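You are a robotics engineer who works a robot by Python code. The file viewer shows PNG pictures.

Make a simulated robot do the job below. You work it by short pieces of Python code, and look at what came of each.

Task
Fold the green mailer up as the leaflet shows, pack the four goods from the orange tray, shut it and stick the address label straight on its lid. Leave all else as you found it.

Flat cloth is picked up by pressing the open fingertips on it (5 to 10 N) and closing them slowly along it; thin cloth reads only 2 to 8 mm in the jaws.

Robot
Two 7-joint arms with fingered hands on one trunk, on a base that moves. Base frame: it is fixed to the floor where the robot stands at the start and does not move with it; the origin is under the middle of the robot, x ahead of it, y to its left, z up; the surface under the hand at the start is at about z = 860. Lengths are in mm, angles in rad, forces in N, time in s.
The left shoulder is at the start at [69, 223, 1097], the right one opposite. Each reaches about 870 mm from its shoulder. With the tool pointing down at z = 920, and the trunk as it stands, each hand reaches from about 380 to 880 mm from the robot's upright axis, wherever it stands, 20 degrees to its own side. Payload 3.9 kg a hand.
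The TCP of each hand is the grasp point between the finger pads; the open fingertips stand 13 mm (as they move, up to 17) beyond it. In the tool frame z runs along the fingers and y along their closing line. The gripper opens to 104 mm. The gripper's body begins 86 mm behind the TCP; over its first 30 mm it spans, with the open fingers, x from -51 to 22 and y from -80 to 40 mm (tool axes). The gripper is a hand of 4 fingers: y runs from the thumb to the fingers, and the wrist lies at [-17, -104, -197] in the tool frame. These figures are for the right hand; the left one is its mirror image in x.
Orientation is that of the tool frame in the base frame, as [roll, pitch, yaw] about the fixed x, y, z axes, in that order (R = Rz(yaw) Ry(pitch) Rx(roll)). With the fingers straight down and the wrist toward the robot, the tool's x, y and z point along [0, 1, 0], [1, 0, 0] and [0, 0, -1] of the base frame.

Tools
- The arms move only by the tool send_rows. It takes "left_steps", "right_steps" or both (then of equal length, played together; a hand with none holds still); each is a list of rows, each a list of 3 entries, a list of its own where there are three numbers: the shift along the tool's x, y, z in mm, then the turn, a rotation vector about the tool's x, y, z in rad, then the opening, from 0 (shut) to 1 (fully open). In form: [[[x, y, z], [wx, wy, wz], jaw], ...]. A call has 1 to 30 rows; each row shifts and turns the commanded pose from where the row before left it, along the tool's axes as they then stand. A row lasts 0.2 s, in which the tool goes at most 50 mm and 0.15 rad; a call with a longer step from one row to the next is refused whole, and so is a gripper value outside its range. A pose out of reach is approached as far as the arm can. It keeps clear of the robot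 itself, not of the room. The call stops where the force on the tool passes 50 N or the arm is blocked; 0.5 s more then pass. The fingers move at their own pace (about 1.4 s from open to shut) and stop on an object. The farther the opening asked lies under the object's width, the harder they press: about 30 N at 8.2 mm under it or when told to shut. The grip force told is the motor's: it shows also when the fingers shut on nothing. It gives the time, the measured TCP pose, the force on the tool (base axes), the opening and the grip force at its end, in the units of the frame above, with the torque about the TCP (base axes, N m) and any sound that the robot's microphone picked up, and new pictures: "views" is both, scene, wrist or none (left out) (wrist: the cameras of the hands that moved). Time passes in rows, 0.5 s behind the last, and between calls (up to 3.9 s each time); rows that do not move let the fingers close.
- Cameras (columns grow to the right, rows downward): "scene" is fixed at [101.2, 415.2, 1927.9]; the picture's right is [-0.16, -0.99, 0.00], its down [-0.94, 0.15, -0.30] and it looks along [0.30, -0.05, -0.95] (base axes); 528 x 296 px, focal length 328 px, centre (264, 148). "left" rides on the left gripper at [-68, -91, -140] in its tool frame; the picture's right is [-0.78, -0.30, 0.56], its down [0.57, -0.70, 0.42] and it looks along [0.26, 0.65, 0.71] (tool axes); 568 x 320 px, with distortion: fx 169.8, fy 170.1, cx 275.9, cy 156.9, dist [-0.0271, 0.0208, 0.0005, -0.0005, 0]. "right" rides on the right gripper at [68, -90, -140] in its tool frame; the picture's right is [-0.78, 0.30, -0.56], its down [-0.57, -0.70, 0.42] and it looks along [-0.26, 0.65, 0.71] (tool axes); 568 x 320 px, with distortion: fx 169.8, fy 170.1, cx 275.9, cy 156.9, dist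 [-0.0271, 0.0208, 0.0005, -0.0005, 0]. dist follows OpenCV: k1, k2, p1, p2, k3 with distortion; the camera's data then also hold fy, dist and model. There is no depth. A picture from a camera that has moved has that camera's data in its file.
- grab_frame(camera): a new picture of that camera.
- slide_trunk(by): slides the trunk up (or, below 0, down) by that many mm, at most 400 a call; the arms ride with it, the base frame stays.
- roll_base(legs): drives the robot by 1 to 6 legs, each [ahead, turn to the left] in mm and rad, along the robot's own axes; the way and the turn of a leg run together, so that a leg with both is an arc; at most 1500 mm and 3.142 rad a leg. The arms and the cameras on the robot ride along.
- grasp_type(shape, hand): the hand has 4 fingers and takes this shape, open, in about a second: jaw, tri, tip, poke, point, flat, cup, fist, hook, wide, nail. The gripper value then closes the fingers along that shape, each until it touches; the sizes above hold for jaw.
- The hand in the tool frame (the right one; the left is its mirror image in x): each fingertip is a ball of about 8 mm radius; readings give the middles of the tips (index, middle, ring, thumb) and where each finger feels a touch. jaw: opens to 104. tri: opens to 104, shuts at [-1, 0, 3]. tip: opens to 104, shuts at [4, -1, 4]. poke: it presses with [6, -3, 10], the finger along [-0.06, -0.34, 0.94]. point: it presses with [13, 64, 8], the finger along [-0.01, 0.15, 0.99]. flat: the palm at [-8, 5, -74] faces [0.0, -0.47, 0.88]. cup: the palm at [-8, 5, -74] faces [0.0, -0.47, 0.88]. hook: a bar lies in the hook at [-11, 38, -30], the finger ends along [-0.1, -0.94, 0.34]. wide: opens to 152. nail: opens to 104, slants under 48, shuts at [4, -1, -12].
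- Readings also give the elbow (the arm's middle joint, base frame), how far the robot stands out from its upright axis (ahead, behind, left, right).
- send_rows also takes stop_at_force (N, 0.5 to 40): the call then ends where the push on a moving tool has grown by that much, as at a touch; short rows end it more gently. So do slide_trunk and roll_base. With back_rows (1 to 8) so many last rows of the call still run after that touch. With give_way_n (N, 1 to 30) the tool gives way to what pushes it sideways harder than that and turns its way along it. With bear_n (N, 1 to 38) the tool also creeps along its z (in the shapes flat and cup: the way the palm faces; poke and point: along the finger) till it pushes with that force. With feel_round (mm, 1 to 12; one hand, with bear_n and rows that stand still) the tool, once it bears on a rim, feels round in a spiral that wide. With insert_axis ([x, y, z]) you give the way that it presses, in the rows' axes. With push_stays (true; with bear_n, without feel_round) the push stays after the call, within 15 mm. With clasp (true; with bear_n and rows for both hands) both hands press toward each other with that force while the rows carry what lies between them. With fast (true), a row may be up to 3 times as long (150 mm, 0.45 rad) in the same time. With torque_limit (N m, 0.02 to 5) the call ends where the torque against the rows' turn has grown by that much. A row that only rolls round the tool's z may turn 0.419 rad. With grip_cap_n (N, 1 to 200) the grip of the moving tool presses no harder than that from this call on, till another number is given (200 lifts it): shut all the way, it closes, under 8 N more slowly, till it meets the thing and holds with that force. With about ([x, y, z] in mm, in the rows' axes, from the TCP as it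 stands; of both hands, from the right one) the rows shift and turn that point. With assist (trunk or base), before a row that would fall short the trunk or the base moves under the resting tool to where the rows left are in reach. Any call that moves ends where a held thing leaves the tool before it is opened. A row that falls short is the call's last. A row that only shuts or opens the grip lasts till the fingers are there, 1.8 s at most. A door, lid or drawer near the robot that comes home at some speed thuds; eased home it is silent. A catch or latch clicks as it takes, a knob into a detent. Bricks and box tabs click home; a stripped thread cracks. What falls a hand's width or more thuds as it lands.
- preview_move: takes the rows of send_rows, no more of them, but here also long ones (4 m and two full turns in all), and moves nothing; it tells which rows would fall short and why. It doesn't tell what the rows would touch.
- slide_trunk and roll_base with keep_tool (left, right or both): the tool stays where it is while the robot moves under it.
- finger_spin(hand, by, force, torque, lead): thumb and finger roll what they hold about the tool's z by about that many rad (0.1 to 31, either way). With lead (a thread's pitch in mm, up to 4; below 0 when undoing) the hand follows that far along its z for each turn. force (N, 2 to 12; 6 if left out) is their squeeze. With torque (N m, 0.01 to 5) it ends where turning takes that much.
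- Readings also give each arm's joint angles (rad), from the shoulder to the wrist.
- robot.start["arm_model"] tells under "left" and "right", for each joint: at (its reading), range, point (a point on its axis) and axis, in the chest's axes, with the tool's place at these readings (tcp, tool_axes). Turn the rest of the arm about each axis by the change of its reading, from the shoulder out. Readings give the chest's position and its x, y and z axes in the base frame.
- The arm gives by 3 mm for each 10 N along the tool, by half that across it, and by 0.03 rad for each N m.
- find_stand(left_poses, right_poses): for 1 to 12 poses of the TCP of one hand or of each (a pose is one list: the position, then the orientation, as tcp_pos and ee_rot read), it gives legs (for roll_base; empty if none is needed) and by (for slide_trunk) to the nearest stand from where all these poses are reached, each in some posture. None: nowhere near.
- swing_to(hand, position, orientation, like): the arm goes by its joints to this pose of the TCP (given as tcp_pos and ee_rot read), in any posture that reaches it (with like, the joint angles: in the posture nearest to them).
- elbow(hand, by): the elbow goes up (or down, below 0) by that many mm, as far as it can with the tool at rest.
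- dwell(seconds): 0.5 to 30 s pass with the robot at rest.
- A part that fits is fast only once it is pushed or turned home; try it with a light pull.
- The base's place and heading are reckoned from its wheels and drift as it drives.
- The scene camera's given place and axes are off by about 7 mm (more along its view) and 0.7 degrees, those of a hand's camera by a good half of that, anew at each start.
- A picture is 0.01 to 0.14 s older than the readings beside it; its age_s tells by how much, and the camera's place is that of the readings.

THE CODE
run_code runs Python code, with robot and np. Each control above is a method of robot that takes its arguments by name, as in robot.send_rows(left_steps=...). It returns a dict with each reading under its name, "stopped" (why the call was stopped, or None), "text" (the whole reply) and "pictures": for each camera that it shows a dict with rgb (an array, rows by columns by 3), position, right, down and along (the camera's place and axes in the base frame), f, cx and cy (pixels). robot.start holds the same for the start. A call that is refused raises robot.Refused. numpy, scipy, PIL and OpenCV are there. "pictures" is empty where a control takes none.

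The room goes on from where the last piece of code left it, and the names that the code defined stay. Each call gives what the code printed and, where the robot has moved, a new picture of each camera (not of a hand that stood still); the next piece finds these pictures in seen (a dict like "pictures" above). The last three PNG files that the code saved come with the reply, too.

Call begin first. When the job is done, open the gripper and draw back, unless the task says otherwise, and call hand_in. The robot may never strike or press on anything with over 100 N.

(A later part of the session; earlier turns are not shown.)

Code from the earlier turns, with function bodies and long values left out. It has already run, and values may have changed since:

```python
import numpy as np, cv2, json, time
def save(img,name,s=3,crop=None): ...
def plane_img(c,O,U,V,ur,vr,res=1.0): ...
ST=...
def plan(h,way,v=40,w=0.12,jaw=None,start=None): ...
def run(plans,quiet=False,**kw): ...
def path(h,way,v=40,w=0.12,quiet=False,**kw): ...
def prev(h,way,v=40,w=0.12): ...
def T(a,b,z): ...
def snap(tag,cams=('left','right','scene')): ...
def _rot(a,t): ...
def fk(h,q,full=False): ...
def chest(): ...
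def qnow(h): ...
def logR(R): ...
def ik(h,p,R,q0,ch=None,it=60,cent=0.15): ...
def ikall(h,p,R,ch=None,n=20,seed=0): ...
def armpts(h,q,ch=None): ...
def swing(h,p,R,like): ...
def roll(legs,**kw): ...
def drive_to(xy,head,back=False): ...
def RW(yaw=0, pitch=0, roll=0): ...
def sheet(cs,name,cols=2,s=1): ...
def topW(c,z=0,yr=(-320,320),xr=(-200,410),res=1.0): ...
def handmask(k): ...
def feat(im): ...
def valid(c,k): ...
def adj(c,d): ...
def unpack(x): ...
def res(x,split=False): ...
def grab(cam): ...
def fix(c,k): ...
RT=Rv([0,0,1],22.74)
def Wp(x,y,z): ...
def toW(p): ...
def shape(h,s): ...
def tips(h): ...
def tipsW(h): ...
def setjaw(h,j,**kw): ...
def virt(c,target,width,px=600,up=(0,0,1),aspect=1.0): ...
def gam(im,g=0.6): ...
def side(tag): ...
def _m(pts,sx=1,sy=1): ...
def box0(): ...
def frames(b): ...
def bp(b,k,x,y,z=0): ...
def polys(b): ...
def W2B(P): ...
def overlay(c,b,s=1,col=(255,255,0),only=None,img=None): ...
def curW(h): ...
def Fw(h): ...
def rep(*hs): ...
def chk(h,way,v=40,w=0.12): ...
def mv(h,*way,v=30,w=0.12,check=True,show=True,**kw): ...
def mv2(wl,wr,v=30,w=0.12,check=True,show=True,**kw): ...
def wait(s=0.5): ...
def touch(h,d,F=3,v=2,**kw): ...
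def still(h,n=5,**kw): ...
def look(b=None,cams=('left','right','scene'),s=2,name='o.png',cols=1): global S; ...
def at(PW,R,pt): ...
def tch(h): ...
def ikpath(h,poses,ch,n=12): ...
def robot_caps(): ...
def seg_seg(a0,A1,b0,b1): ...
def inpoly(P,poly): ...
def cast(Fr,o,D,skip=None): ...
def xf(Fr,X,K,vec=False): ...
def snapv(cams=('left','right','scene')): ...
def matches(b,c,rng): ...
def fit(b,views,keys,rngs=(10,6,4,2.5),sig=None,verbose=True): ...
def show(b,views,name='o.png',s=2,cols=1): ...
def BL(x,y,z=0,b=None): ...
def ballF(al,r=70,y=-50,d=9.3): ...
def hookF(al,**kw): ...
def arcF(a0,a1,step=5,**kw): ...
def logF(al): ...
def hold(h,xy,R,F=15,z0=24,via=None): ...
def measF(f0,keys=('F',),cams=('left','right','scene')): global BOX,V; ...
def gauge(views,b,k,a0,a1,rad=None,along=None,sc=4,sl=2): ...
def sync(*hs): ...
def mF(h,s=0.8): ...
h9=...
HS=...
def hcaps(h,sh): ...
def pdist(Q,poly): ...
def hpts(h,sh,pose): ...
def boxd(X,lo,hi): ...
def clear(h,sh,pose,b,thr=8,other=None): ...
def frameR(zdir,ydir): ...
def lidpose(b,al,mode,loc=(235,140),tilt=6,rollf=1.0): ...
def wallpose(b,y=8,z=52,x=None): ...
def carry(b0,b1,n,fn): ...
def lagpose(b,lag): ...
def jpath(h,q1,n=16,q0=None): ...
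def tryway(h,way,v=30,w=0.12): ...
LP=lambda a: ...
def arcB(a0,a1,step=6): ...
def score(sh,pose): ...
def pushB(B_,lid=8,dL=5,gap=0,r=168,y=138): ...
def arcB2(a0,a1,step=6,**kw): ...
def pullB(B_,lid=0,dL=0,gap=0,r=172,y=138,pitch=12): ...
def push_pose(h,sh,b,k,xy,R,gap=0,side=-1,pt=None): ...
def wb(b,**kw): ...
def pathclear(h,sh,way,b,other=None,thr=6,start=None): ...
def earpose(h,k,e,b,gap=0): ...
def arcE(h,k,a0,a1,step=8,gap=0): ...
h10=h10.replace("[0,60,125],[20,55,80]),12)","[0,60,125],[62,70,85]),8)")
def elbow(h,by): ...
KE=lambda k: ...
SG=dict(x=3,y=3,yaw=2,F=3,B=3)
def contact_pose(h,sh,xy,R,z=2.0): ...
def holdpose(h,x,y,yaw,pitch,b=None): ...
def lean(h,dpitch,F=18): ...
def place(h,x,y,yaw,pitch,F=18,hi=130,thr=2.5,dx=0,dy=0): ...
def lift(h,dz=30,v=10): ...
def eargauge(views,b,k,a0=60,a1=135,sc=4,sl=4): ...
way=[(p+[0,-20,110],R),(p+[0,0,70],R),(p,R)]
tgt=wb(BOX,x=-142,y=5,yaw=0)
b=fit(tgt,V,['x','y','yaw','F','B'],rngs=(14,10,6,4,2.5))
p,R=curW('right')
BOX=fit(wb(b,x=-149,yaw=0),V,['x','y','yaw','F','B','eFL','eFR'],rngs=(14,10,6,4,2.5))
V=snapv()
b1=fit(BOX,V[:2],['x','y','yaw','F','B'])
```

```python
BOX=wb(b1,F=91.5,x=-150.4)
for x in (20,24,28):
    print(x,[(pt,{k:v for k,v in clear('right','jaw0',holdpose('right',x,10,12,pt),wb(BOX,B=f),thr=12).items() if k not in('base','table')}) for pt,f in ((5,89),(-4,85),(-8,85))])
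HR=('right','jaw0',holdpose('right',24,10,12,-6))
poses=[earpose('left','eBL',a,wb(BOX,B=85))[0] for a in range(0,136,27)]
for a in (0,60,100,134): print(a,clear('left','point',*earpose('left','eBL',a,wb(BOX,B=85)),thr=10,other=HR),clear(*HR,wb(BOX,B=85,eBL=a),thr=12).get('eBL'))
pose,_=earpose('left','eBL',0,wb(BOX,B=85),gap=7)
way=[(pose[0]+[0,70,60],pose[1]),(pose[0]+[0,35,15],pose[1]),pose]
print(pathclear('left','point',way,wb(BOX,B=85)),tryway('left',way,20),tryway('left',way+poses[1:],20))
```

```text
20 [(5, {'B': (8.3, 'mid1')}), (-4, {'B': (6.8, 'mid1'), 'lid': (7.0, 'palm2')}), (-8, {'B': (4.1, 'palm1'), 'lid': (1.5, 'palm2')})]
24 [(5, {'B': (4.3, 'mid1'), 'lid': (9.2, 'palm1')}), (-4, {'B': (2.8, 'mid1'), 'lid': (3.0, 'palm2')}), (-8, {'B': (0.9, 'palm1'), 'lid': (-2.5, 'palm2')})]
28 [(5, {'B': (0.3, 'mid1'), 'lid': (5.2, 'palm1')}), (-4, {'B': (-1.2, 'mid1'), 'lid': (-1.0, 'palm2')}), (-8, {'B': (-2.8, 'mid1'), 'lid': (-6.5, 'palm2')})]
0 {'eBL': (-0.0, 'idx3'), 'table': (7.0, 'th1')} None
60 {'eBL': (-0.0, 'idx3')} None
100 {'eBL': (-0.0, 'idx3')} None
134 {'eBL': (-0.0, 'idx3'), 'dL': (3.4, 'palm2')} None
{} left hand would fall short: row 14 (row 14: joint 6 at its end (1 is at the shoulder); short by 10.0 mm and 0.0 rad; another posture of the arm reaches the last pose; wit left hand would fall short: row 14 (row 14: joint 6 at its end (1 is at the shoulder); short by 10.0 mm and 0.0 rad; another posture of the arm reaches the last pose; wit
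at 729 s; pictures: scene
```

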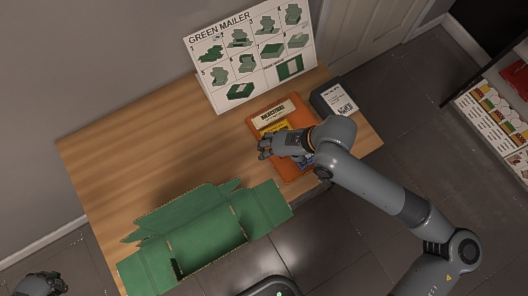

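```python
h10=h10.replace("[0,60,125],[100,90,80]),np.interp(e,[0,40,125],[42,35,15])","[0,60,125],[86,84,80]),np.interp(e,[0,40,125],[38,34,22])"); exec(h10); open('/workdir/h10.py','w').write(h10)
shape('left','point'); setjaw('right',0,grip_cap_n=30)
place('right',24,10,12,5,dx=-12)
lean('right',-13)
wait(); V=snapv(); b=fit(wb(BOX,B=86),V,['x','y','yaw','B','lid'],sig=dict(x=5,y=5)); show(b,V,s=1,cols=2)
HR=('right','jaw0',curW('right')); BOX=wb(b)
poses=[earpose('left','eBL',a,BOX)[0] for a in range(0,136,27)]
for a in (0,30,60,100,134): print(a,clear('left','point',*earpose('left','eBL',a,BOX),thr=10,other=HR))
pose,_=earpose('left','eBL',0,BOX,gap=7)
way=[(pose[0]+[-30,90,70],pose[1]),(pose[0]+[0,35,15],pose[1]),pose]
print(pathclear('left','point',way,BOX),tryway('left',way,20),tryway('left',way+poses[1:],20))
```

```text
CLEAR? {'dR': (-4.7, 'mid1', [-119.0, -144.0, 183.0]), 'lid': (-0.5, 'mid1', [-122.0, -121.0, 178.0])}
Traceback (most recent call last):
  File "code100", line 4, in <module>
    place('right',24,10,12,5,dx=-12)
    ~~~~~^^^^^^^^^^^^^^^^^^^^^^^^^^^
  File "code89", line 6, in place
    if pc: print('CLEAR?',pc); raise RuntimeError('not clear')
                               ^^^^^^^^^^^^^^^^^^^^^^^^^^^^^^^
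RuntimeError: not clear
at 736 s; pictures: scene, right
```

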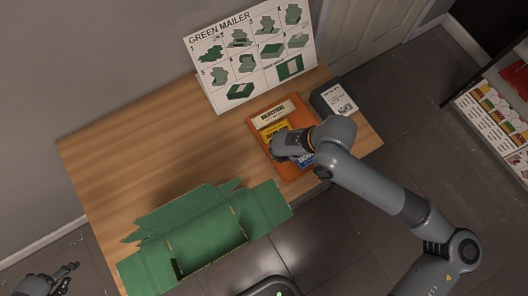

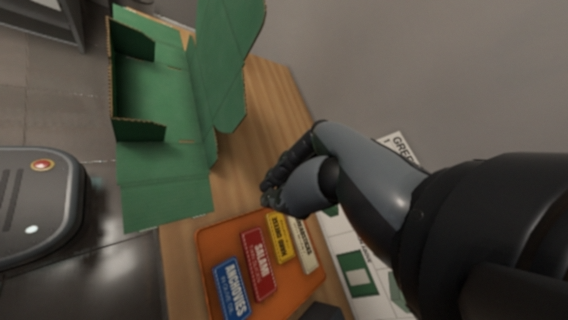

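```python
way=[((-165,-200,175),RW(30,0)),((-160,-60,160),RW(15,0))]; print(pathclear('right','jaw0',way,BOX,thr=15))
mv('right',*way,v=25)
place('right',24,10,12,5,dx=-12)
lean('right',-13)
wait(); V=snapv(); b=fit(wb(BOX,B=86),V,['x','y','yaw','B','lid'],sig=dict(x=5,y=5)); show(b,V,s=1,cols=2)
HR=('right','jaw0',curW('right')); BOX=wb(b)
poses=[earpose('left','eBL',a,BOX)[0] for a in range(0,136,27)]
for a in (0,30,60,100,134): print(a,clear('left','point',*earpose('left','eBL',a,BOX),thr=10,other=HR))
pose,_=earpose('left','eBL',0,BOX,gap=7)
way=[(pose[0]+[-30,90,70],pose[1]),(pose[0]+[0,35,15],pose[1]),pose]
print(pathclear('left','point',way,BOX),tryway('left',way,20),tryway('left',way+poses[1:],20))
```

```text
{}
right W [-160.4  -58.5  160.6] F [ 0.6 -0.5  0.3] M [ 0.02 -0.01 -0.01] op 0.0 g 29.7 q [ 0.44  0.47 -0.6   2.43  0.35 -1.86  0.71]
right W [-123.9    9.6   14.4] F [-3.4 -2.4 17.1] M [ 0.05  0.05 -0.03] op 0.0 g 29.9 q [ 0.37  0.46 -0.97  2.07 -0.04 -1.4   0.96]
right W [-121.    10.7   14.5] F [ 0.4 -0.3 19.7] M [ 0.13 -0.04  0.  ] op 0.0 g 30.1 q [ 0.47  0.38 -0.88  1.98  0.22 -1.57  0.88]
  >> right_touch: [-, -, [-34.7, 38.8, -45.0], -]
fit x=-148.4(0.3) y=-1.3(0.5) yaw=-1.9(0.2) B=86.3(0.7) lid=-0.3(1.1) n [300, 191, 281] med 0.50
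0 {'eBL': (-0.0, 'idx2')}
30 {'eBL': (0.0, 'idx3')}
60 {'eBL': (0.0, 'idx3')}
100 {'eBL': (-0.0, 'idx3')}
134 {'eBL': (0.0, 'idx3'), 'dL': (3.0, 'palm2')}
{} ok ok
at 750 s; pictures: scene, right, o.png
```

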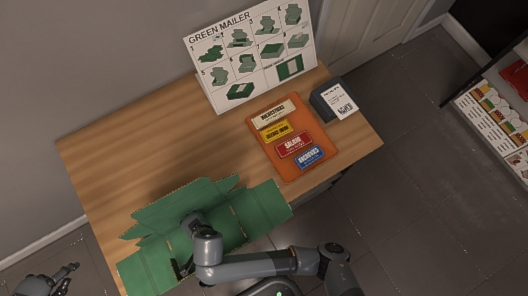

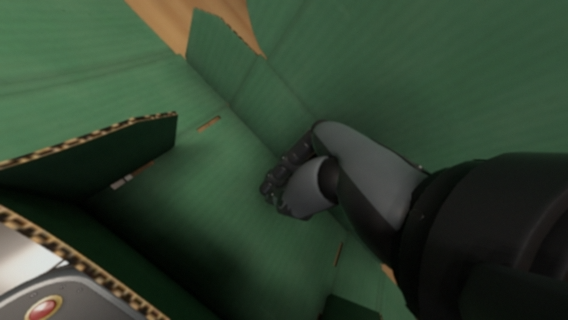

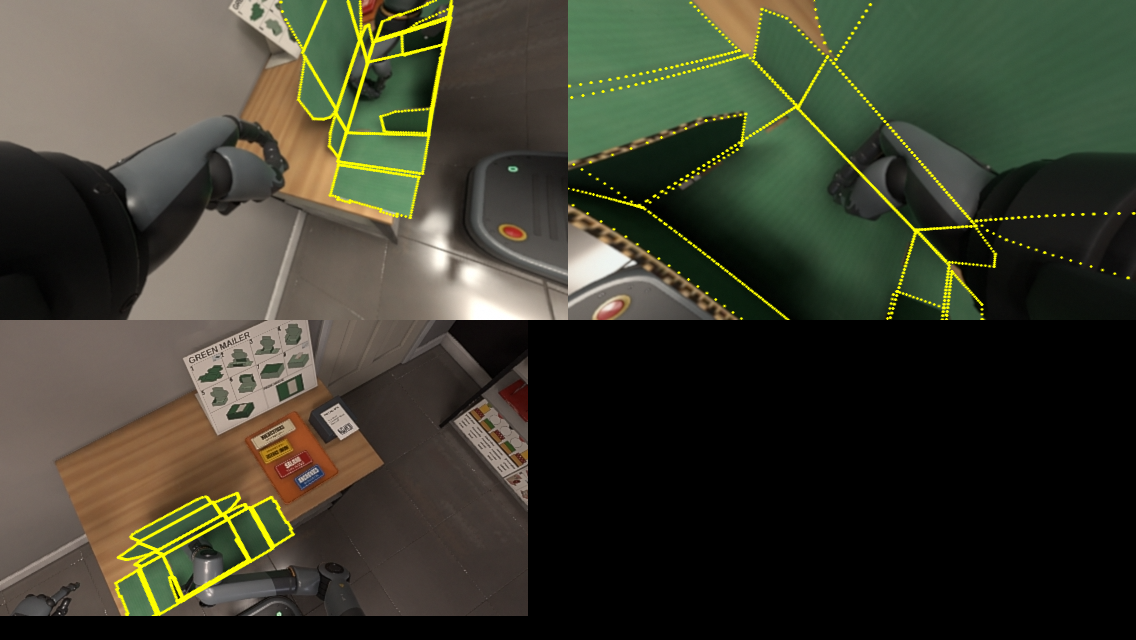

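```python
BOX['lid']=0
mv('left',way[0],v=25,show=False); sync('left'); mv('left',*way[1:],v=10,show=False,stop_at_force=4)
arcE('left','eBL',0,50); print(mF('left').round(1),tch('left'))
V=snapv(); b=fit(wb(BOX,eBL=47),V,['x','y','yaw','B','eBL'],sig=SG); im=[overlay(V[1],b)]
if abs(b['eBL']-47)<10 and abs(b['B']-86)<4:
    arcE('left','eBL',50,132); print(mF('left').round(1),tch('left'))
    V=snapv(('right',)); g1=eargauge(V,BOX,'eBL',70,140); im+=[overlay(V[0],wb(BOX,eBL=129))]
    arcE('left','eBL',132,72); wait(1)
    V=snapv(); b=fit(wb(BOX,eBL=88),V,['x','y','yaw','B','eBL'],sig=SG)
    im+=[overlay(V[1],b),np.hstack(g1+eargauge(V[1:2],BOX,'eBL',70,140))]
sheet(im,'o.png',2)
```

```text
[ 1.1  0.8 -0.9] [[-17.4, 67.6, 5.4], None, None, None]
fit x=-148.9(0.3) y=-0.9(0.4) yaw=-2.4(0.2) B=86.1(0.1) eBL=55.9(1.0) n [206, 191, 321] med 0.40
[ 0.2  1.8 -0.3] [[-9.2, 69.6, 6.5], None, None, None]
fit x=-149.1(0.3) y=-1.2(0.4) yaw=-2.5(0.2) B=85.9(0.1) eBL=91.6(0.6) n [216, 187, 324] med 0.41
at 768 s; pictures: scene, left, o.png
```

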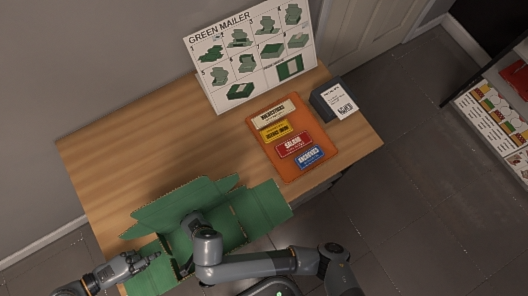

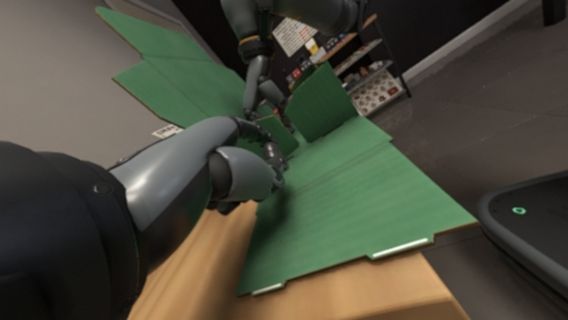

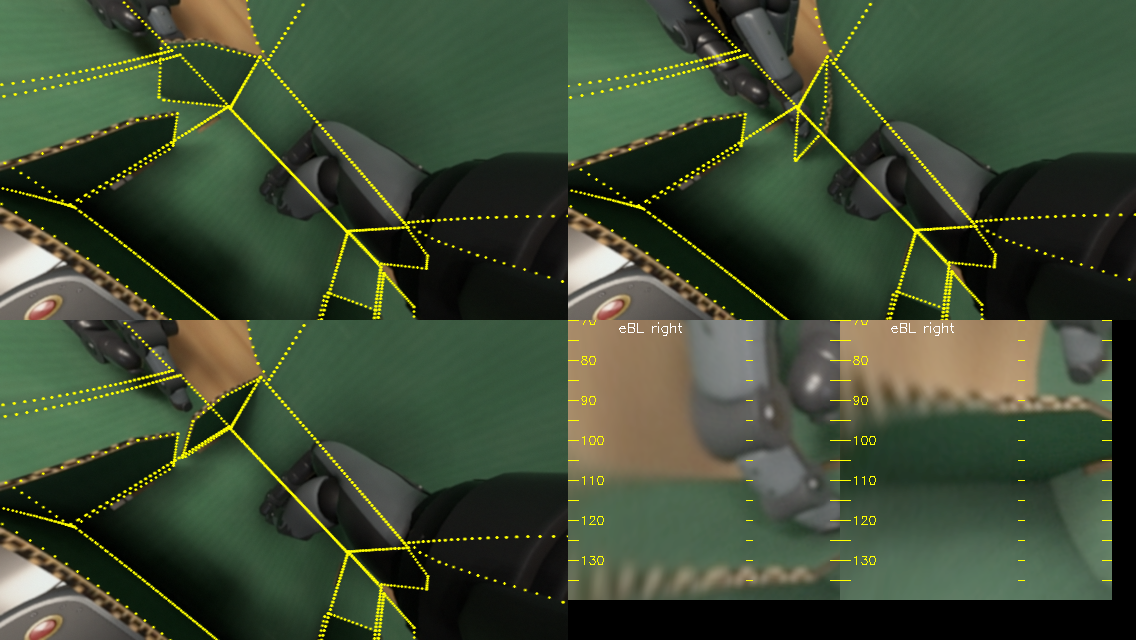

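```python
BOX.update(eBL=91,x=-149.2,y=-1.2,yaw=-2.3)
p,R=curW('left'); way=[(p+[-3,30,8],R),(p+[-30,90,70],R),((-190,330,220),RW(-45,0))]; print(pathclear('left','point',way,BOX))
mv('left',*way,v=20,show=False); shape('left','jaw'); setjaw('left',0,grip_cap_n=30)
lean('right',10,F=8); lift('right',8); p,R=curW('right')
way=[(p+[-15,0,15],R),((-160,-20,160),RW(15,0)),((-170,-200,180),RW(30,0)),((-120,-420,200),RW(20,0))]; print(pathclear('right','jaw0',way,wb(BOX,B=88)))
mv('right',*way,v=22,show=False); shape('right','point')
TR=[]
for p,R in (((-60,-470,190),RW(0,0)),((20,-520,170),RW(10,-15)),((-40,-400,110),RW(-25,10)),((-80,-650,190),RW(-15,0))):
    t=tryway('right',[(p,R)]); print(t)
    if t=='ok':
        mv('right',(p,R),show=False); sync('right'); TR+=snapv(('right',))
TR+=snapv(('scene',))
sheet(TR[:4],'o.png',2,1.4)
```

```text
{}
right W [-121.1    9.3   14. ] F [-1.   0.9  8.7] M [ 0.01 -0.    0.01] op 0.0 g 30.1 q [ 0.39  0.43 -0.94  2.05  0.03 -1.45  0.94]
{}
ok
ok
ok
ok
at 796 s; pictures: scene, right, left, o.png
```

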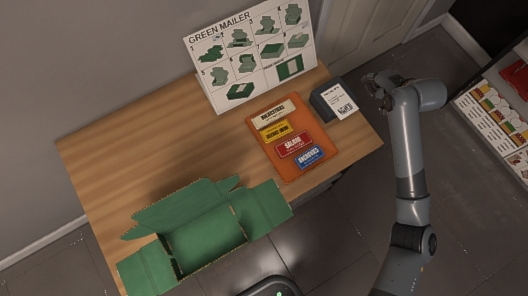

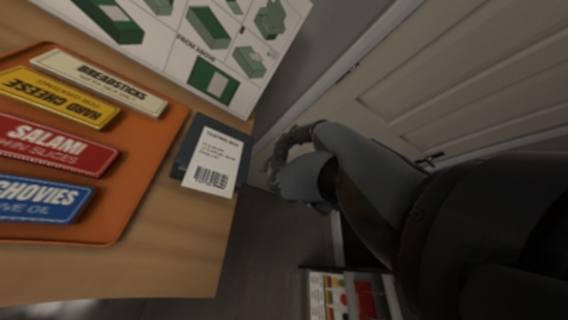

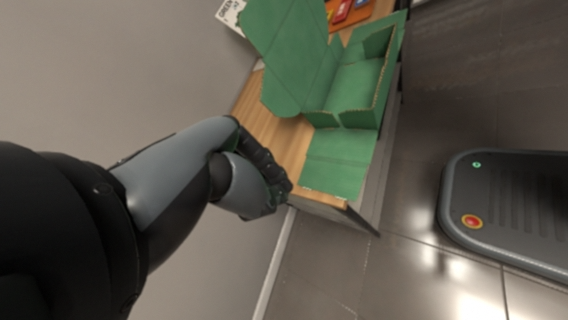

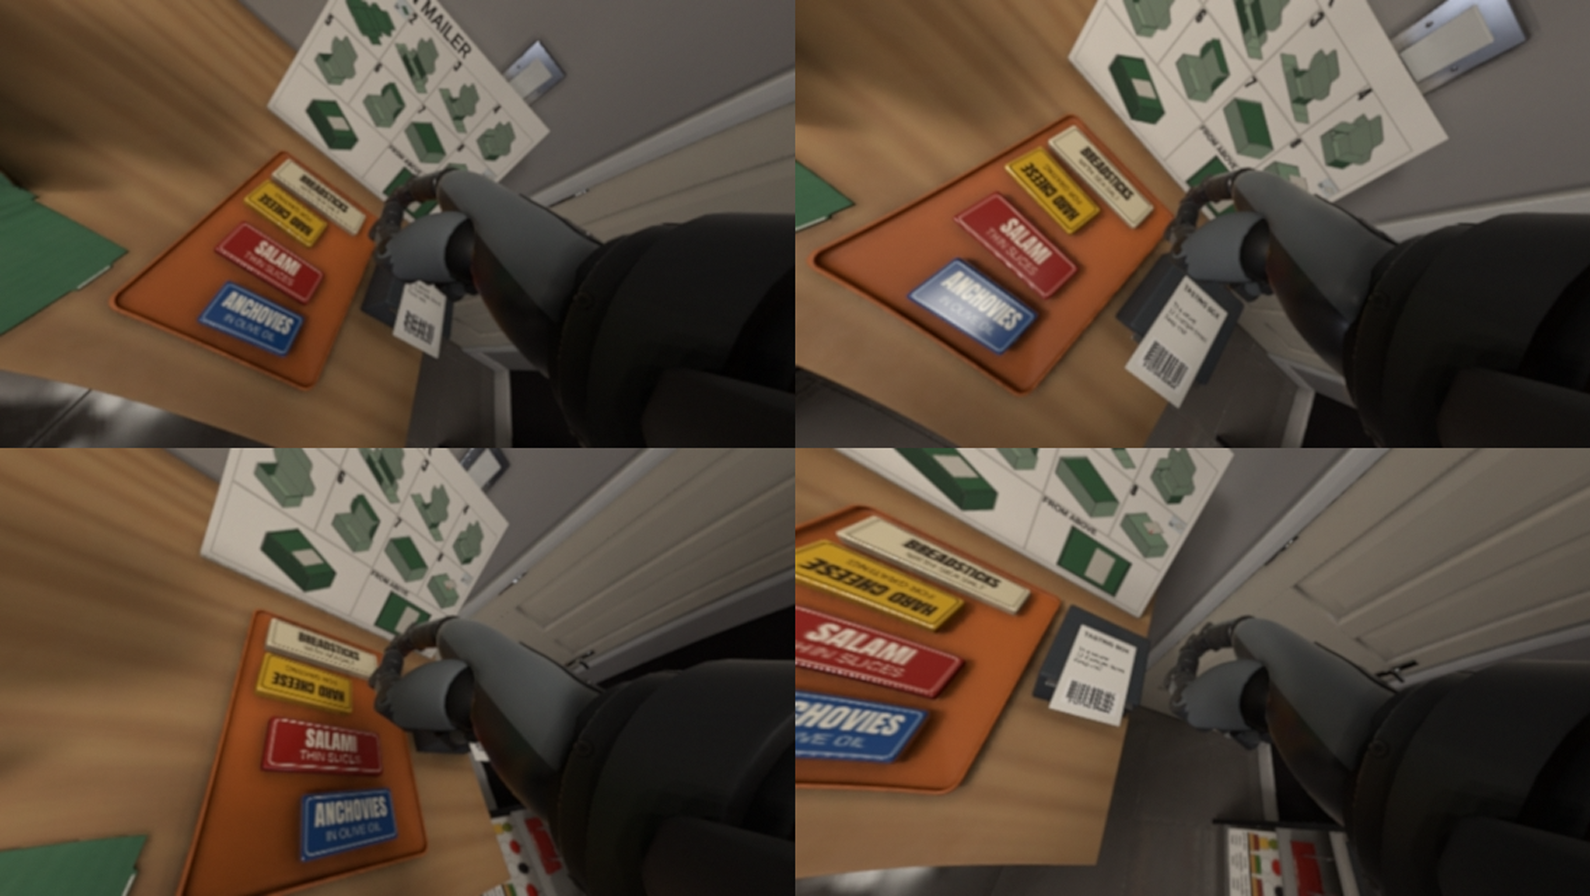

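```python
def top(c,z,xr,yr,res=0.5): return plane_img(c,Wp(0,0,z),RT@[0,-1,0],RT@[-1,0,0],(-yr[1],-yr[0]),(-xr[1],-xr[0]),res)
def grid(im,xr,yr,res=0.5,step=50):
    im=im.copy()
    for x in range(int(np.ceil(xr[0]/step)*step),int(xr[1]),step):
        for y in range(int(np.ceil(yr[0]/step)*step),int(yr[1]),step):
            u,v=int((yr[1]-y)/res),int((xr[1]-x)/res); cv2.drawMarker(im,(u,v),(0,255,255),0,7)
            if y==int(np.ceil(yr[0]/step)*step): cv2.putText(im,str(x),(2,v+4),0,0.4,(0,255,255))
            if x==int(np.ceil(xr[0]/step)*step): cv2.putText(im,str(y),(u-14,12),0,0.4,(0,255,255))
    return im
def sweep(cs,xr,yr,zs):
    sc=[]
    for z in zs:
        ims=[cv2.GaussianBlur(top(c,z,xr,yr,1.0).astype(np.float32).mean(2),(0,0),1.0).ravel() for c in cs]
        C=np.corrcoef(ims); sc.append((C.sum()-len(cs))/(len(cs)*(len(cs)-1)))
    i=int(np.argmax(sc)); return zs[i],round(sc[i],2)
xr,yr=(-170,200),(-740,-280)
save(grid(gam(top(TR[1],20,xr,yr),.75),xr,yr),'o.png',1)
zs=np.arange(0,110,1.0)
print('anch',sweep(TR[:3],(-115,-75),(-470,-400),zs))
print('sal',sweep(TR[:3],(-40,0),(-450,-380),zs))
print('cheese',sweep(TR[:3],(25,60),(-420,-350),zs))
print('bread',sweep(TR[:3],(85,115),(-440,-360),zs))
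print('label',sweep([TR[1],TR[3],TR[4]],(-30,60),(-650,-590),zs))
```

```text
anch (np.float64(19.0), np.float64(0.73))
sal (np.float64(15.0), np.float64(0.94))
cheese (np.float64(16.0), np.float64(0.97))
bread (np.float64(16.0), np.float64(0.98))
label (np.float64(77.0), np.float64(0.96))
at 796 s; pictures: o.png
```

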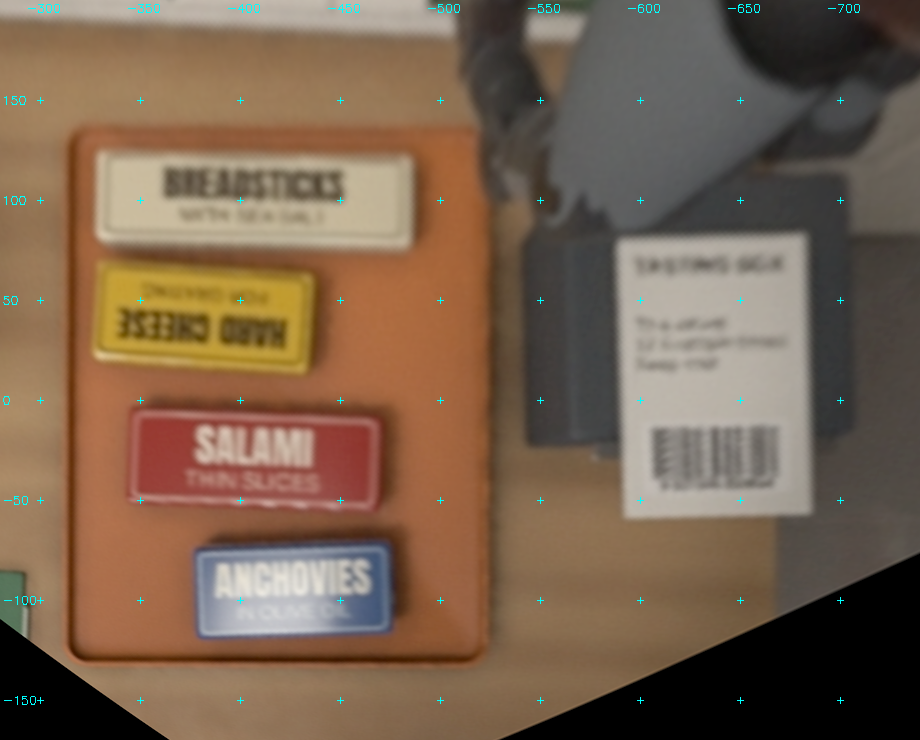

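```python
OBS={'tray':((-135,-528,-1),(140,-308,12)),'goods':((-122,-492,0),(128,-324,21)),'disp':((-48,-680,0),(105,-538,80))}
h9=h9.replace("    if other is not None:","""    for ko,(lo,hi) in OBS.items():
        d=boxd(X,lo,hi)-r; i=d.argmin()
        if d[i]<thr: out[ko]=(round(float(d[i]),1),str(nm[i]))
    d=np.maximum(((185-X[:,0])*0.85+X[:,2]*0.53),X[:,1]+230)-r; i=d.argmin()
    if d[i]<thr+10: out['leaflet']=(round(float(d[i]),1),str(nm[i]))
    if other is not None:"""); exec(h9); open('/workdir/h9.py','w').write(h9)
mv('right',((-170,-340,200),RW(45,0)),show=False)
way=[((-180,200,180),RW(-30,0)),((-160,50,160),RW(-15,0))]; print(pathclear('left','jaw0',way,wb(BOX,B=88),thr=15))
mv('left',*way,v=25)
BOX['B']=88
place('left',24,-10,-12,5,dx=-12)
lean('left',-13)
wait(); V=snapv(); b=fit(wb(BOX,B=86),V,['x','y','yaw','B'],sig=dict(x=5,y=5)); show(b,V[:2],s=1,cols=2)
HL=('left','jaw0',curW('left')); BOX=wb(b)
poses=[earpose('right','eBR',a,BOX)[0] for a in range(0,136,27)]
for a in (0,30,60,100,132): print(a,clear('right','point',*earpose('right','eBR',a,BOX),thr=12,other=HL))
pose,_=earpose('right','eBR',0,BOX,gap=7)
way=[(pose[0]+[-20,-60,90],pose[1]),(pose[0]+[0,-30,30],pose[1]),pose]
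print(pathclear('right','point',way,BOX,thr=10),tryway('right',way,20),tryway('right',way+poses[1:],20))
```

```text
{}
Traceback (most recent call last):
  File "code105", line 11, in <module>
    mv('left',*way,v=25)
    ~~^^^^^^^^^^^^^^^^^^
RuntimeError: left hand would fall short: row 4, 5, 6, 7, 8, 9, 10, 11, 12, 13 (row 4: joint 1, 4 at its end (1 is at the shoulder); short by 13.0 mm and 0.017 rad; another posture of the arm reaches the last pose; with assist the robot looks for a place from which the rows are in reach)
at 798 s; pictures: scene, right
```

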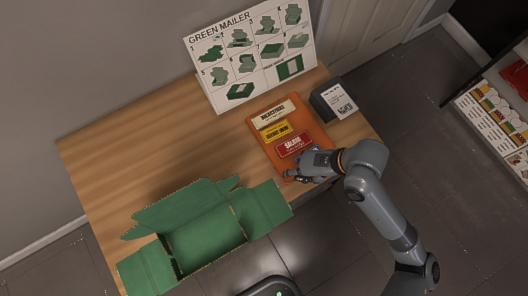

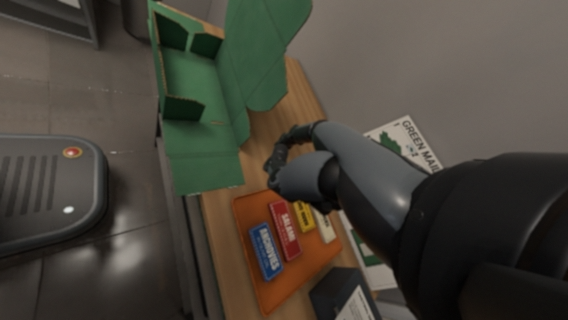

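```python
rep('left'); print(toW(chest()[0]))
way=[((-160,200,150),RW(-60,0)),((-155,40,135),RW(-45,0)),((-150,-8,120),RW(-15,3))]; print(pathclear('left','jaw0',way,wb(BOX,B=88),thr=15),tryway('left',way,25))
mv('left',*way,v=25)
BOX['B']=88
place('left',24,-10,-12,5,dx=-12,hi=100)
lean('left',-13)
wait(); V=snapv(); b=fit(wb(BOX,B=86),V,['x','y','yaw','B'],sig=dict(x=5,y=5)); show(b,V[:2],s=1,cols=2)
HL=('left','jaw0',curW('left')); BOX=wb(b)
poses=[earpose('right','eBR',a,BOX)[0] for a in range(0,136,27)]
for a in (0,30,60,100,132): print(a,clear('right','point',*earpose('right','eBR',a,BOX),thr=12,other=HL))
pose,_=earpose('right','eBR',0,BOX,gap=7)
way=[(pose[0]+[-20,-60,90],pose[1]),(pose[0]+[0,-30,30],pose[1]),pose]
print(pathclear('right','point',way,BOX,thr=10),tryway('right',way,20),tryway('right',way+poses[1:],20))
```

```text
left W [-189.5  329.3  221.3] F [-0.2 -0.5 -0.3] M [0.05 0.04 0.  ] op 0.0 g 30.4 q [-0.06  0.96  0.56  2.41  1.54 -1.68 -0.12]
[-612.595   24.779  345.5  ]
{} ok
left W [-152.7   -8.4  120.9] F [-0.3 -0.7  0.5] M [ 0.02 -0.03  0.01] op 0.0 g 30.0 q [ 0.61  0.5  -0.95  2.29  0.23 -1.74  1.08]
left W [-121.7  -13.4   14.7] F [-2.4  2.1 16.2] M [-0.14 -0.01  0.  ] op 0.0 g 30.3 q [ 0.5   0.53 -1.07  2.05  0.03 -1.4   1.12]
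left W [-116.3  -12.9   14.7] F [ 0.4  1.2 17.8] M [-0.16 -0.02  0.03] op 0.0 g 29.7 q [ 0.58  0.45 -0.98  1.97  0.31 -1.55  1.02]
  >> left_touch: [-, -, [35.0, 38.9, -34.8], -]
fit x=-149.0(0.3) y=-1.1(0.5) yaw=-2.3(0.1) B=81.4(0.2) n [178, 401, 338] med 0.44
0 {'eBR': (-0.0, 'idx2'), 'table': (11.7, 'th1')}
30 {'eBR': (-0.0, 'idx3')}
60 {'eBR': (0.0, 'idx3')}
100 {'eBR': (0.0, 'idx3')}
132 {'eBR': (0.0, 'idx3'), 'dR': (9.6, 'palm2')}
{'eBR': (7.0, 'idx2', [-47.0, -232.0, -3.0])} ok ok
at 813 s; pictures: scene, left, o.png
```

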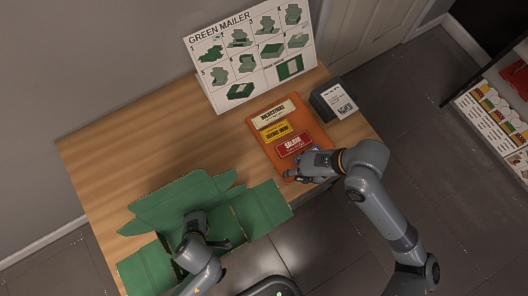

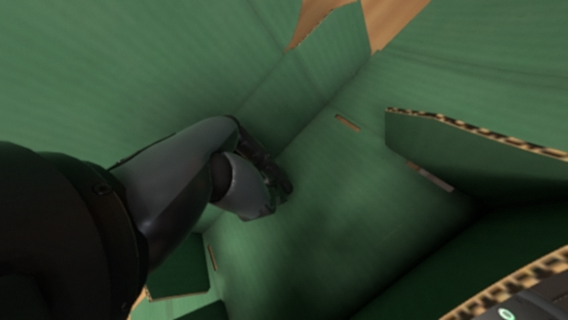

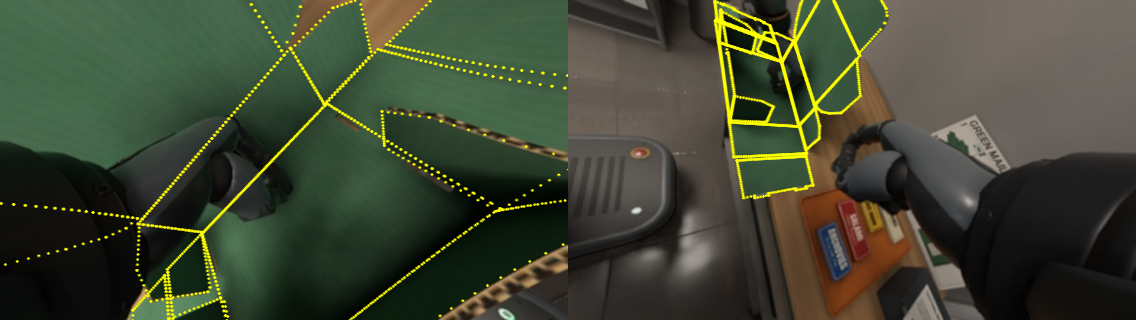

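```python
mv('right',way[0],v=25,show=False); sync('right'); mv('right',*way[1:],v=10,show=False,stop_at_force=4)
arcE('right','eBR',0,50); print(mF('right').round(1),tch('right'))
V=snapv(); b=fit(wb(BOX,eBR=52),V,['x','y','yaw','B','eBR'],sig=SG); im=[overlay(V[0],b)]
if abs(b['eBR']-50)<11 and abs(b['B']-82)<5:
    BOX['B']=b['B']
    arcE('right','eBR',50,131); print(mF('right').round(1),tch('right'))
    V=snapv(('left',)); g1=eargauge(V,BOX,'eBR',70,140)
    arcE('right','eBR',131,72); wait(1)
    V=snapv(); b=fit(wb(BOX,eBR=88),V,['x','y','yaw','B','eBR'],sig=SG)
    im=[overlay(V[0],b),np.hstack(g1+eargauge(V[:1],BOX,'eBR',70,140))]
sheet(im,'o.png',2)
```

```text
[ 0.9 -0.7 -0.5] [[17.9, 68.9, 5.9], None, None, None]
fit x=-149.5(0.3) y=-1.0(0.6) yaw=-2.0(0.1) B=81.1(0.1) eBR=50.5(1.2) n [172, 274, 333] med 0.48
[-1.2 -0.8  0.2] [[8.0, 67.0, 5.9], None, None, None]
fit x=-149.2(0.3) y=-0.2(0.6) yaw=-2.3(0.1) B=81.1(0.1) eBR=90.3(0.6) n [199, 267, 327] med 0.46
at 831 s; pictures: scene, right, o.png
```

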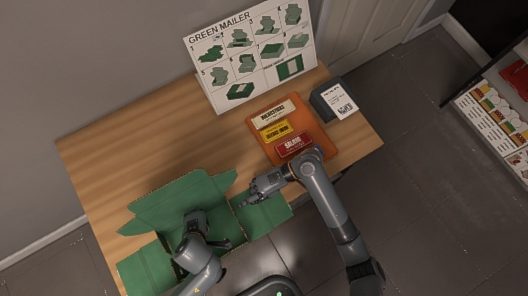

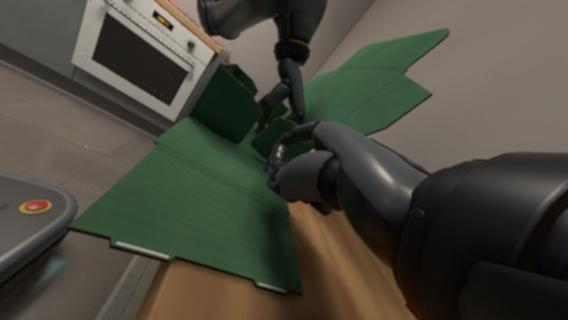

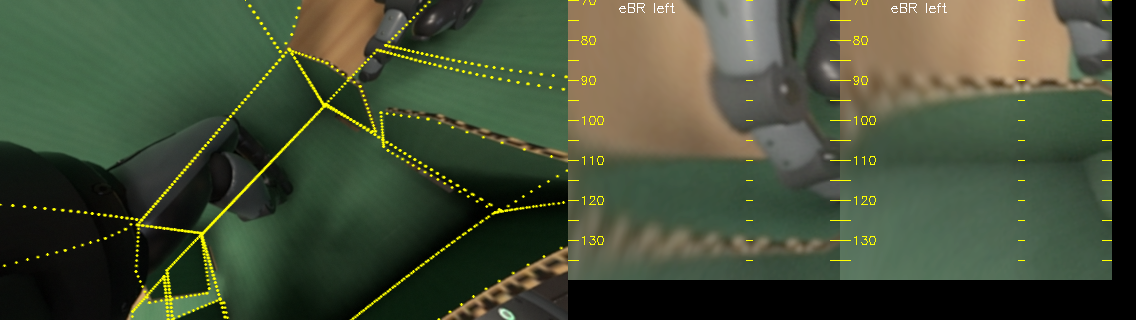

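```python
BOX.update(eBR=90.3)
p,R=curW('right'); way=[(p+[-3,-30,10],R),(p+[-30,-90,80],R),((-200,-340,200),RW(55,0))]; print(pathclear('right','point',way,BOX))
mv('right',*way,v=20,show=False); shape('right','nail'); setjaw('right',0.45); print(tips('right'),ST['last']['right_opening'])
lean('left',10,F=8); lift('left',10); wait(1)
V=snapv(); BOX=fit(wb(BOX,B=86),V,['x','y','yaw','B','F','eFR','eBR'],sig=dict(x=5,y=5))
sheet([overlay(c,BOX) for c in V[:2]]+gauge(V[:2],BOX,'F',75,105,sc=5),'o.png',2)
for yaw in (-15,-30):
  for x in (-8,-16):
    print(yaw,x,[(pt,{k:v for k,v in clear('left','jaw0',holdpose('left',x,45,yaw,pt),wb(BOX,F=85),thr=9).items() if k not in('base','table')}) for pt in (15,22,28)])
```

```text
{}
[[  9.7  26.6 -11.6]
 [-10.5  -3.8 -47.1]
 [-30.   -7.3 -54.8]
 [  0.6 -27.7 -11.3]] 44.9
left W [-119.2  -14.8   13.6] F [-1.1  0.5  7.1] M [-0.01 -0.03  0.  ] op 0.0 g 29.6 q [ 0.52  0.5  -1.04  2.04  0.1  -1.45  1.08]
fit x=-149.8(0.6) y=-0.0(0.6) yaw=-2.2(0.2) B=86.6(0.2) F=90.2(0.8) eFR=89.7(1.0) eBR=90.7(0.7) n [186, 468, 354] med 0.33
-15 -8 [(15, {}), (22, {'F': (4.4, 'th1')}), (28, {'F': (-4.7, 'th1')})]
-15 -16 [(15, {'F': (6.9, 'th1')}), (22, {'F': (-2.9, 'th1')}), (28, {'F': (-11.4, 'th1')})]
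-30 -8 [(15, {}), (22, {'F': (8.6, 'th1')}), (28, {'F': (0.0, 'th1'), 'eFL': (5.2, 'palm2')})]
-30 -16 [(15, {}), (22, {'F': (1.1, 'th1')}), (28, {'F': (-7.1, 'th1'), 'eFL': (5.2, 'palm2')})]
at 840 s; pictures: scene, right, left, o.png
```

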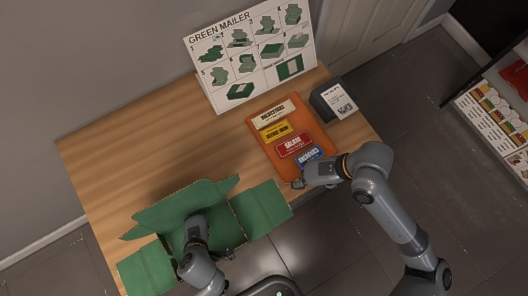

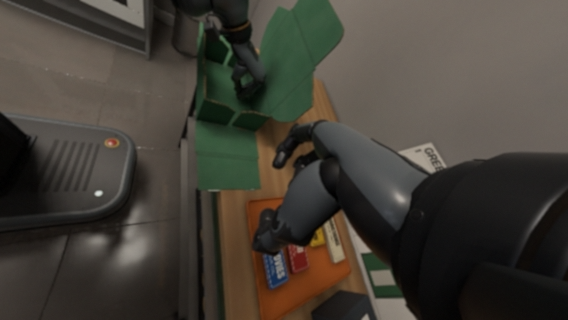

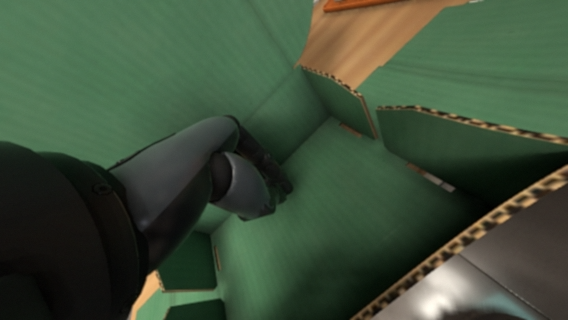

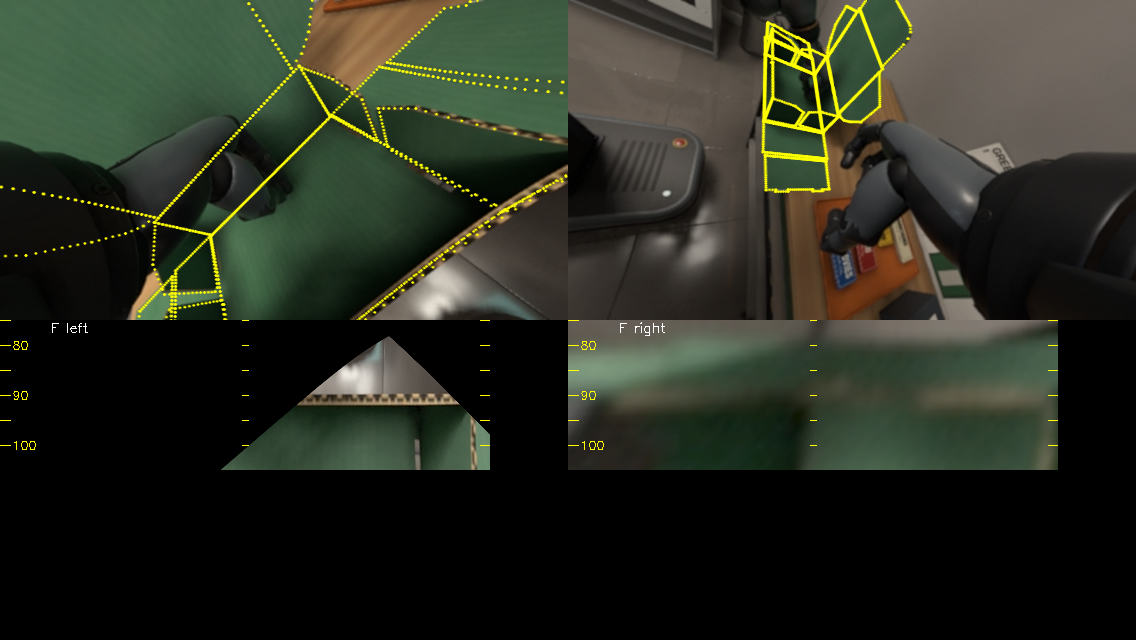

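```python
BOX['F']=90.8
p,R=holdpose('left',-16,45,-28,10); way=[(p+[0,0,8],R)]; print(pathclear('left','jaw0',way,BOX,thr=4))
mv('left',*way,v=8,show=False)
run({'left':plan('left',[(Wp(*(p-[0,0,10])),R)],1.5)},quiet=True,stop_at_force=3); still('left',5,bear_n=18,push_stays=True)
lean('left',12)
wait(); V=snapv(); b=fit(wb(BOX,F=88),V,['x','y','yaw','B','F'],sig=dict(x=3,y=3))
sheet([overlay(c,b) for c in V[:2]]+gauge(V[:2],b,'F',75,105,sc=5),'o.png',2)
HL=('left','jaw0',curW('left')); print(clear(*HL,b,thr=15))
```

```text
{}
left W [-163.5   46.6   14.6] F [-3.7  5.7 17.9] M [0.06 0.02 0.03] op 0.0 g 29.9 q [ 0.27  0.85 -1.    2.31  0.03 -1.07  0.91]
left W [-164.9   46.8   12.1] F [-3.   4.2 16.4] M [0.09 0.09 0.04] op 0.0 g 29.9 q [ 0.08  0.85 -0.97  2.27 -0.3  -0.82  1.  ]
  >> left_touch: [-, -, -, [-12.3, -38.1, -86.9]]
fit x=-149.8(0.4) y=-0.5(0.5) yaw=-2.2(0.2) B=86.5(0.2) F=84.4(0.5) n [211, 500, 417] med 0.34
{'base': (-2.2, 'th3'), 'F': (-1.5, 'th1'), 'eFL': (11.5, 'palm2'), 'table': (1.0, 'th3')}
at 848 s; pictures: scene, left, o.png
```

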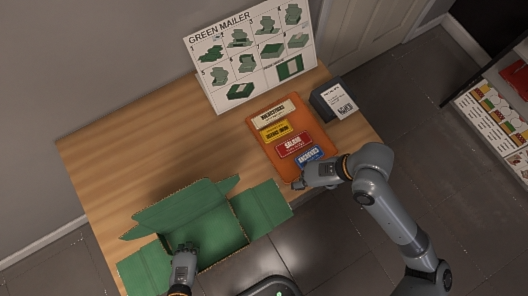

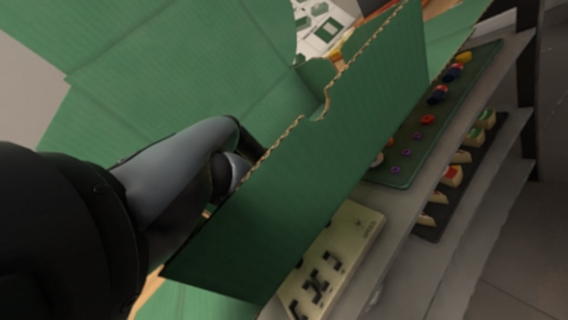

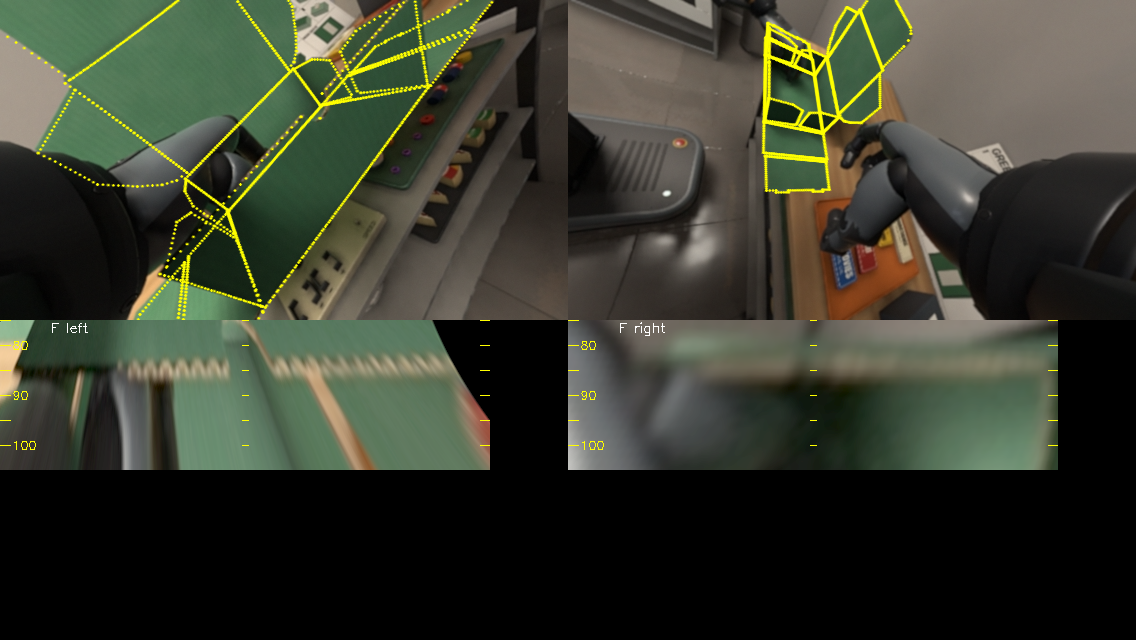

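```python
lean('left',-18); wait(); V=snapv(); BOX=fit(wb(BOX,F=87),V,['x','y','yaw','B','F'],sig=dict(x=3,y=3))
HL=('left','jaw0',curW('left'))
def wingstate(h,b,o,s_=None,i_=None):
    S_='L' if h=='left' else 'R'; f=min(1,max(o,0)/20)
    return wb(b,**{'o'+S_:o,'s'+S_:7*f if s_ is None else s_,'i'+S_:6*f if i_ is None else i_})
def hookW(h,o,s_=None,i_=None,x=None,gap=0,r=270.5,pitch=None):
    sg=1 if h=='left' else -1; S_='L' if h=='left' else 'R'; bb=wingstate(h,BOX,o,s_,i_); tot=bb['o'+S_]+bb['s'+S_]+bb['i'+S_]
    if x is None: x=np.interp(o,[20,70],[XH,-40])
    R=RW(BOX['yaw']-sg*88,np.interp(tot,[0,40,100],[29,22,14]) if pitch is None else pitch)
    Rk,t=frames(bb)['i'+S_]; P0=Rk@np.array([x,sg*r,-9.6-gap])+t
    return at(P0,R,THB),bb
XH=-61; THB=tips('right')[3].copy()
HS['nail'][3][2]=tuple(THB); HS['nail'][0][2]=tuple(tips('right')[0])
for o,s_,i_ in ((0,None,None),(10,None,None),(30,None,None),(60,None,None),(90,None,None),(90,20,18),(90,35,30)):
    pose,bb=hookW('right',o,s_,i_); print(o,s_,pose[0].round(),clear('right','nail',pose,bb,thr=9,other=HL))
pose,_=hookW('right',0,gap=3)
way=[(pose[0]+[0,-26,70],pose[1]),(pose[0]+[0,-26,0],pose[1]),pose]
print(pathclear('right','nail',way,BOX,thr=8),tryway('right',way,20),tryway('right',way+[hookW('right',o)[0] for o in (15,30,50,70,90)]+[hookW('right',90,35,30)[0]],25))
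```

```text
left W [-159.7   44.6   14.9] F [-2.9  2.7 19.7] M [-0.07  0.02  0.03] op 0.0 g 29.9 q [ 0.35  0.82 -0.99  2.3   0.19 -1.17  0.87]
fit x=-147.9(0.2) y=-0.2(0.5) yaw=-2.3(0.1) B=86.9(0.2) F=87.5(0.2) n [304, 554, 434] med 0.33
0 None [-216. -234.   -5.] {'iR': (-0.2, 'th3')}
10 None [-216. -232.   28.] {'iR': (-0.2, 'th3')}
30 None [-211. -210.   82.] {'iR': (-0.2, 'th3')}
60 None [-196. -152.  134.] {'iR': (-0.2, 'th3')}
90 None [-189.  -75.  149.] {'iR': (-0.2, 'th3')}
90 20 [-188.  -46.  140.] {'iR': (-0.2, 'th3')}
90 35 [-187.  -22.  117.] {'iR': (-0.2, 'th3'), 'hand': (15.9, 'idx2', 'palm0')}
{'iR': (2.8, 'th3', [-216.0, -240.0, -8.0])} ok ok
at 851 s; pictures: scene, left
```

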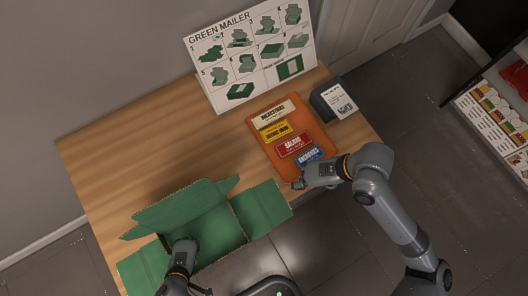

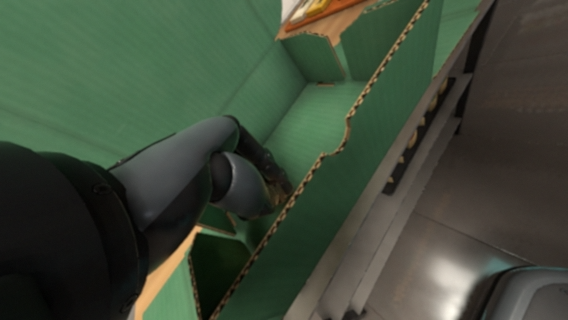

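```python
XH=-59; BOX['x']=-148.7
pose,_=hookW('right',0,gap=3)
way=[(pose[0]+[0,-26,70],pose[1]),(pose[0]+[0,-26,0],pose[1]),pose]
mv('right',way[0],v=25,show=False); sync('right'); mv('right',way[1],v=8,show=False,stop_at_force=3); mv('right',way[2],v=4,stop_at_force=3)
r=mv('right',*[hookW('right',o)[0] for o in (0,3,6,10,15,20,25,30,35,40)],v=8,show=False); print(mF('right').round(1),tch('right'))
V=snapv(); b=fit(wingstate('right',BOX,40),V,['x','y','yaw','oR','iR'],sig=dict(x=3,y=3,iR=6)); show(b,V,s=1,cols=2)
```

```text
right W [-214.3 -233.7   -7.6] F [-0.6 -0.4 -0.3] M [ 0.01  0.02 -0.01] op 46.2 g 0.1 q [-0.09  0.57  0.17  1.87  1.76 -1.65 -1.32]
[ 0.1 -0.5 -1.1] [None, None, None, [1.1, -23.9, -15.4]]
fit x=-147.9(0.2) y=-0.6(0.7) yaw=-2.3(0.1) oR=39.3(0.7) iR=8.1(1.7) n [302, 304, 443] med 0.36
at 864 s; pictures: scene, right, o.png
```

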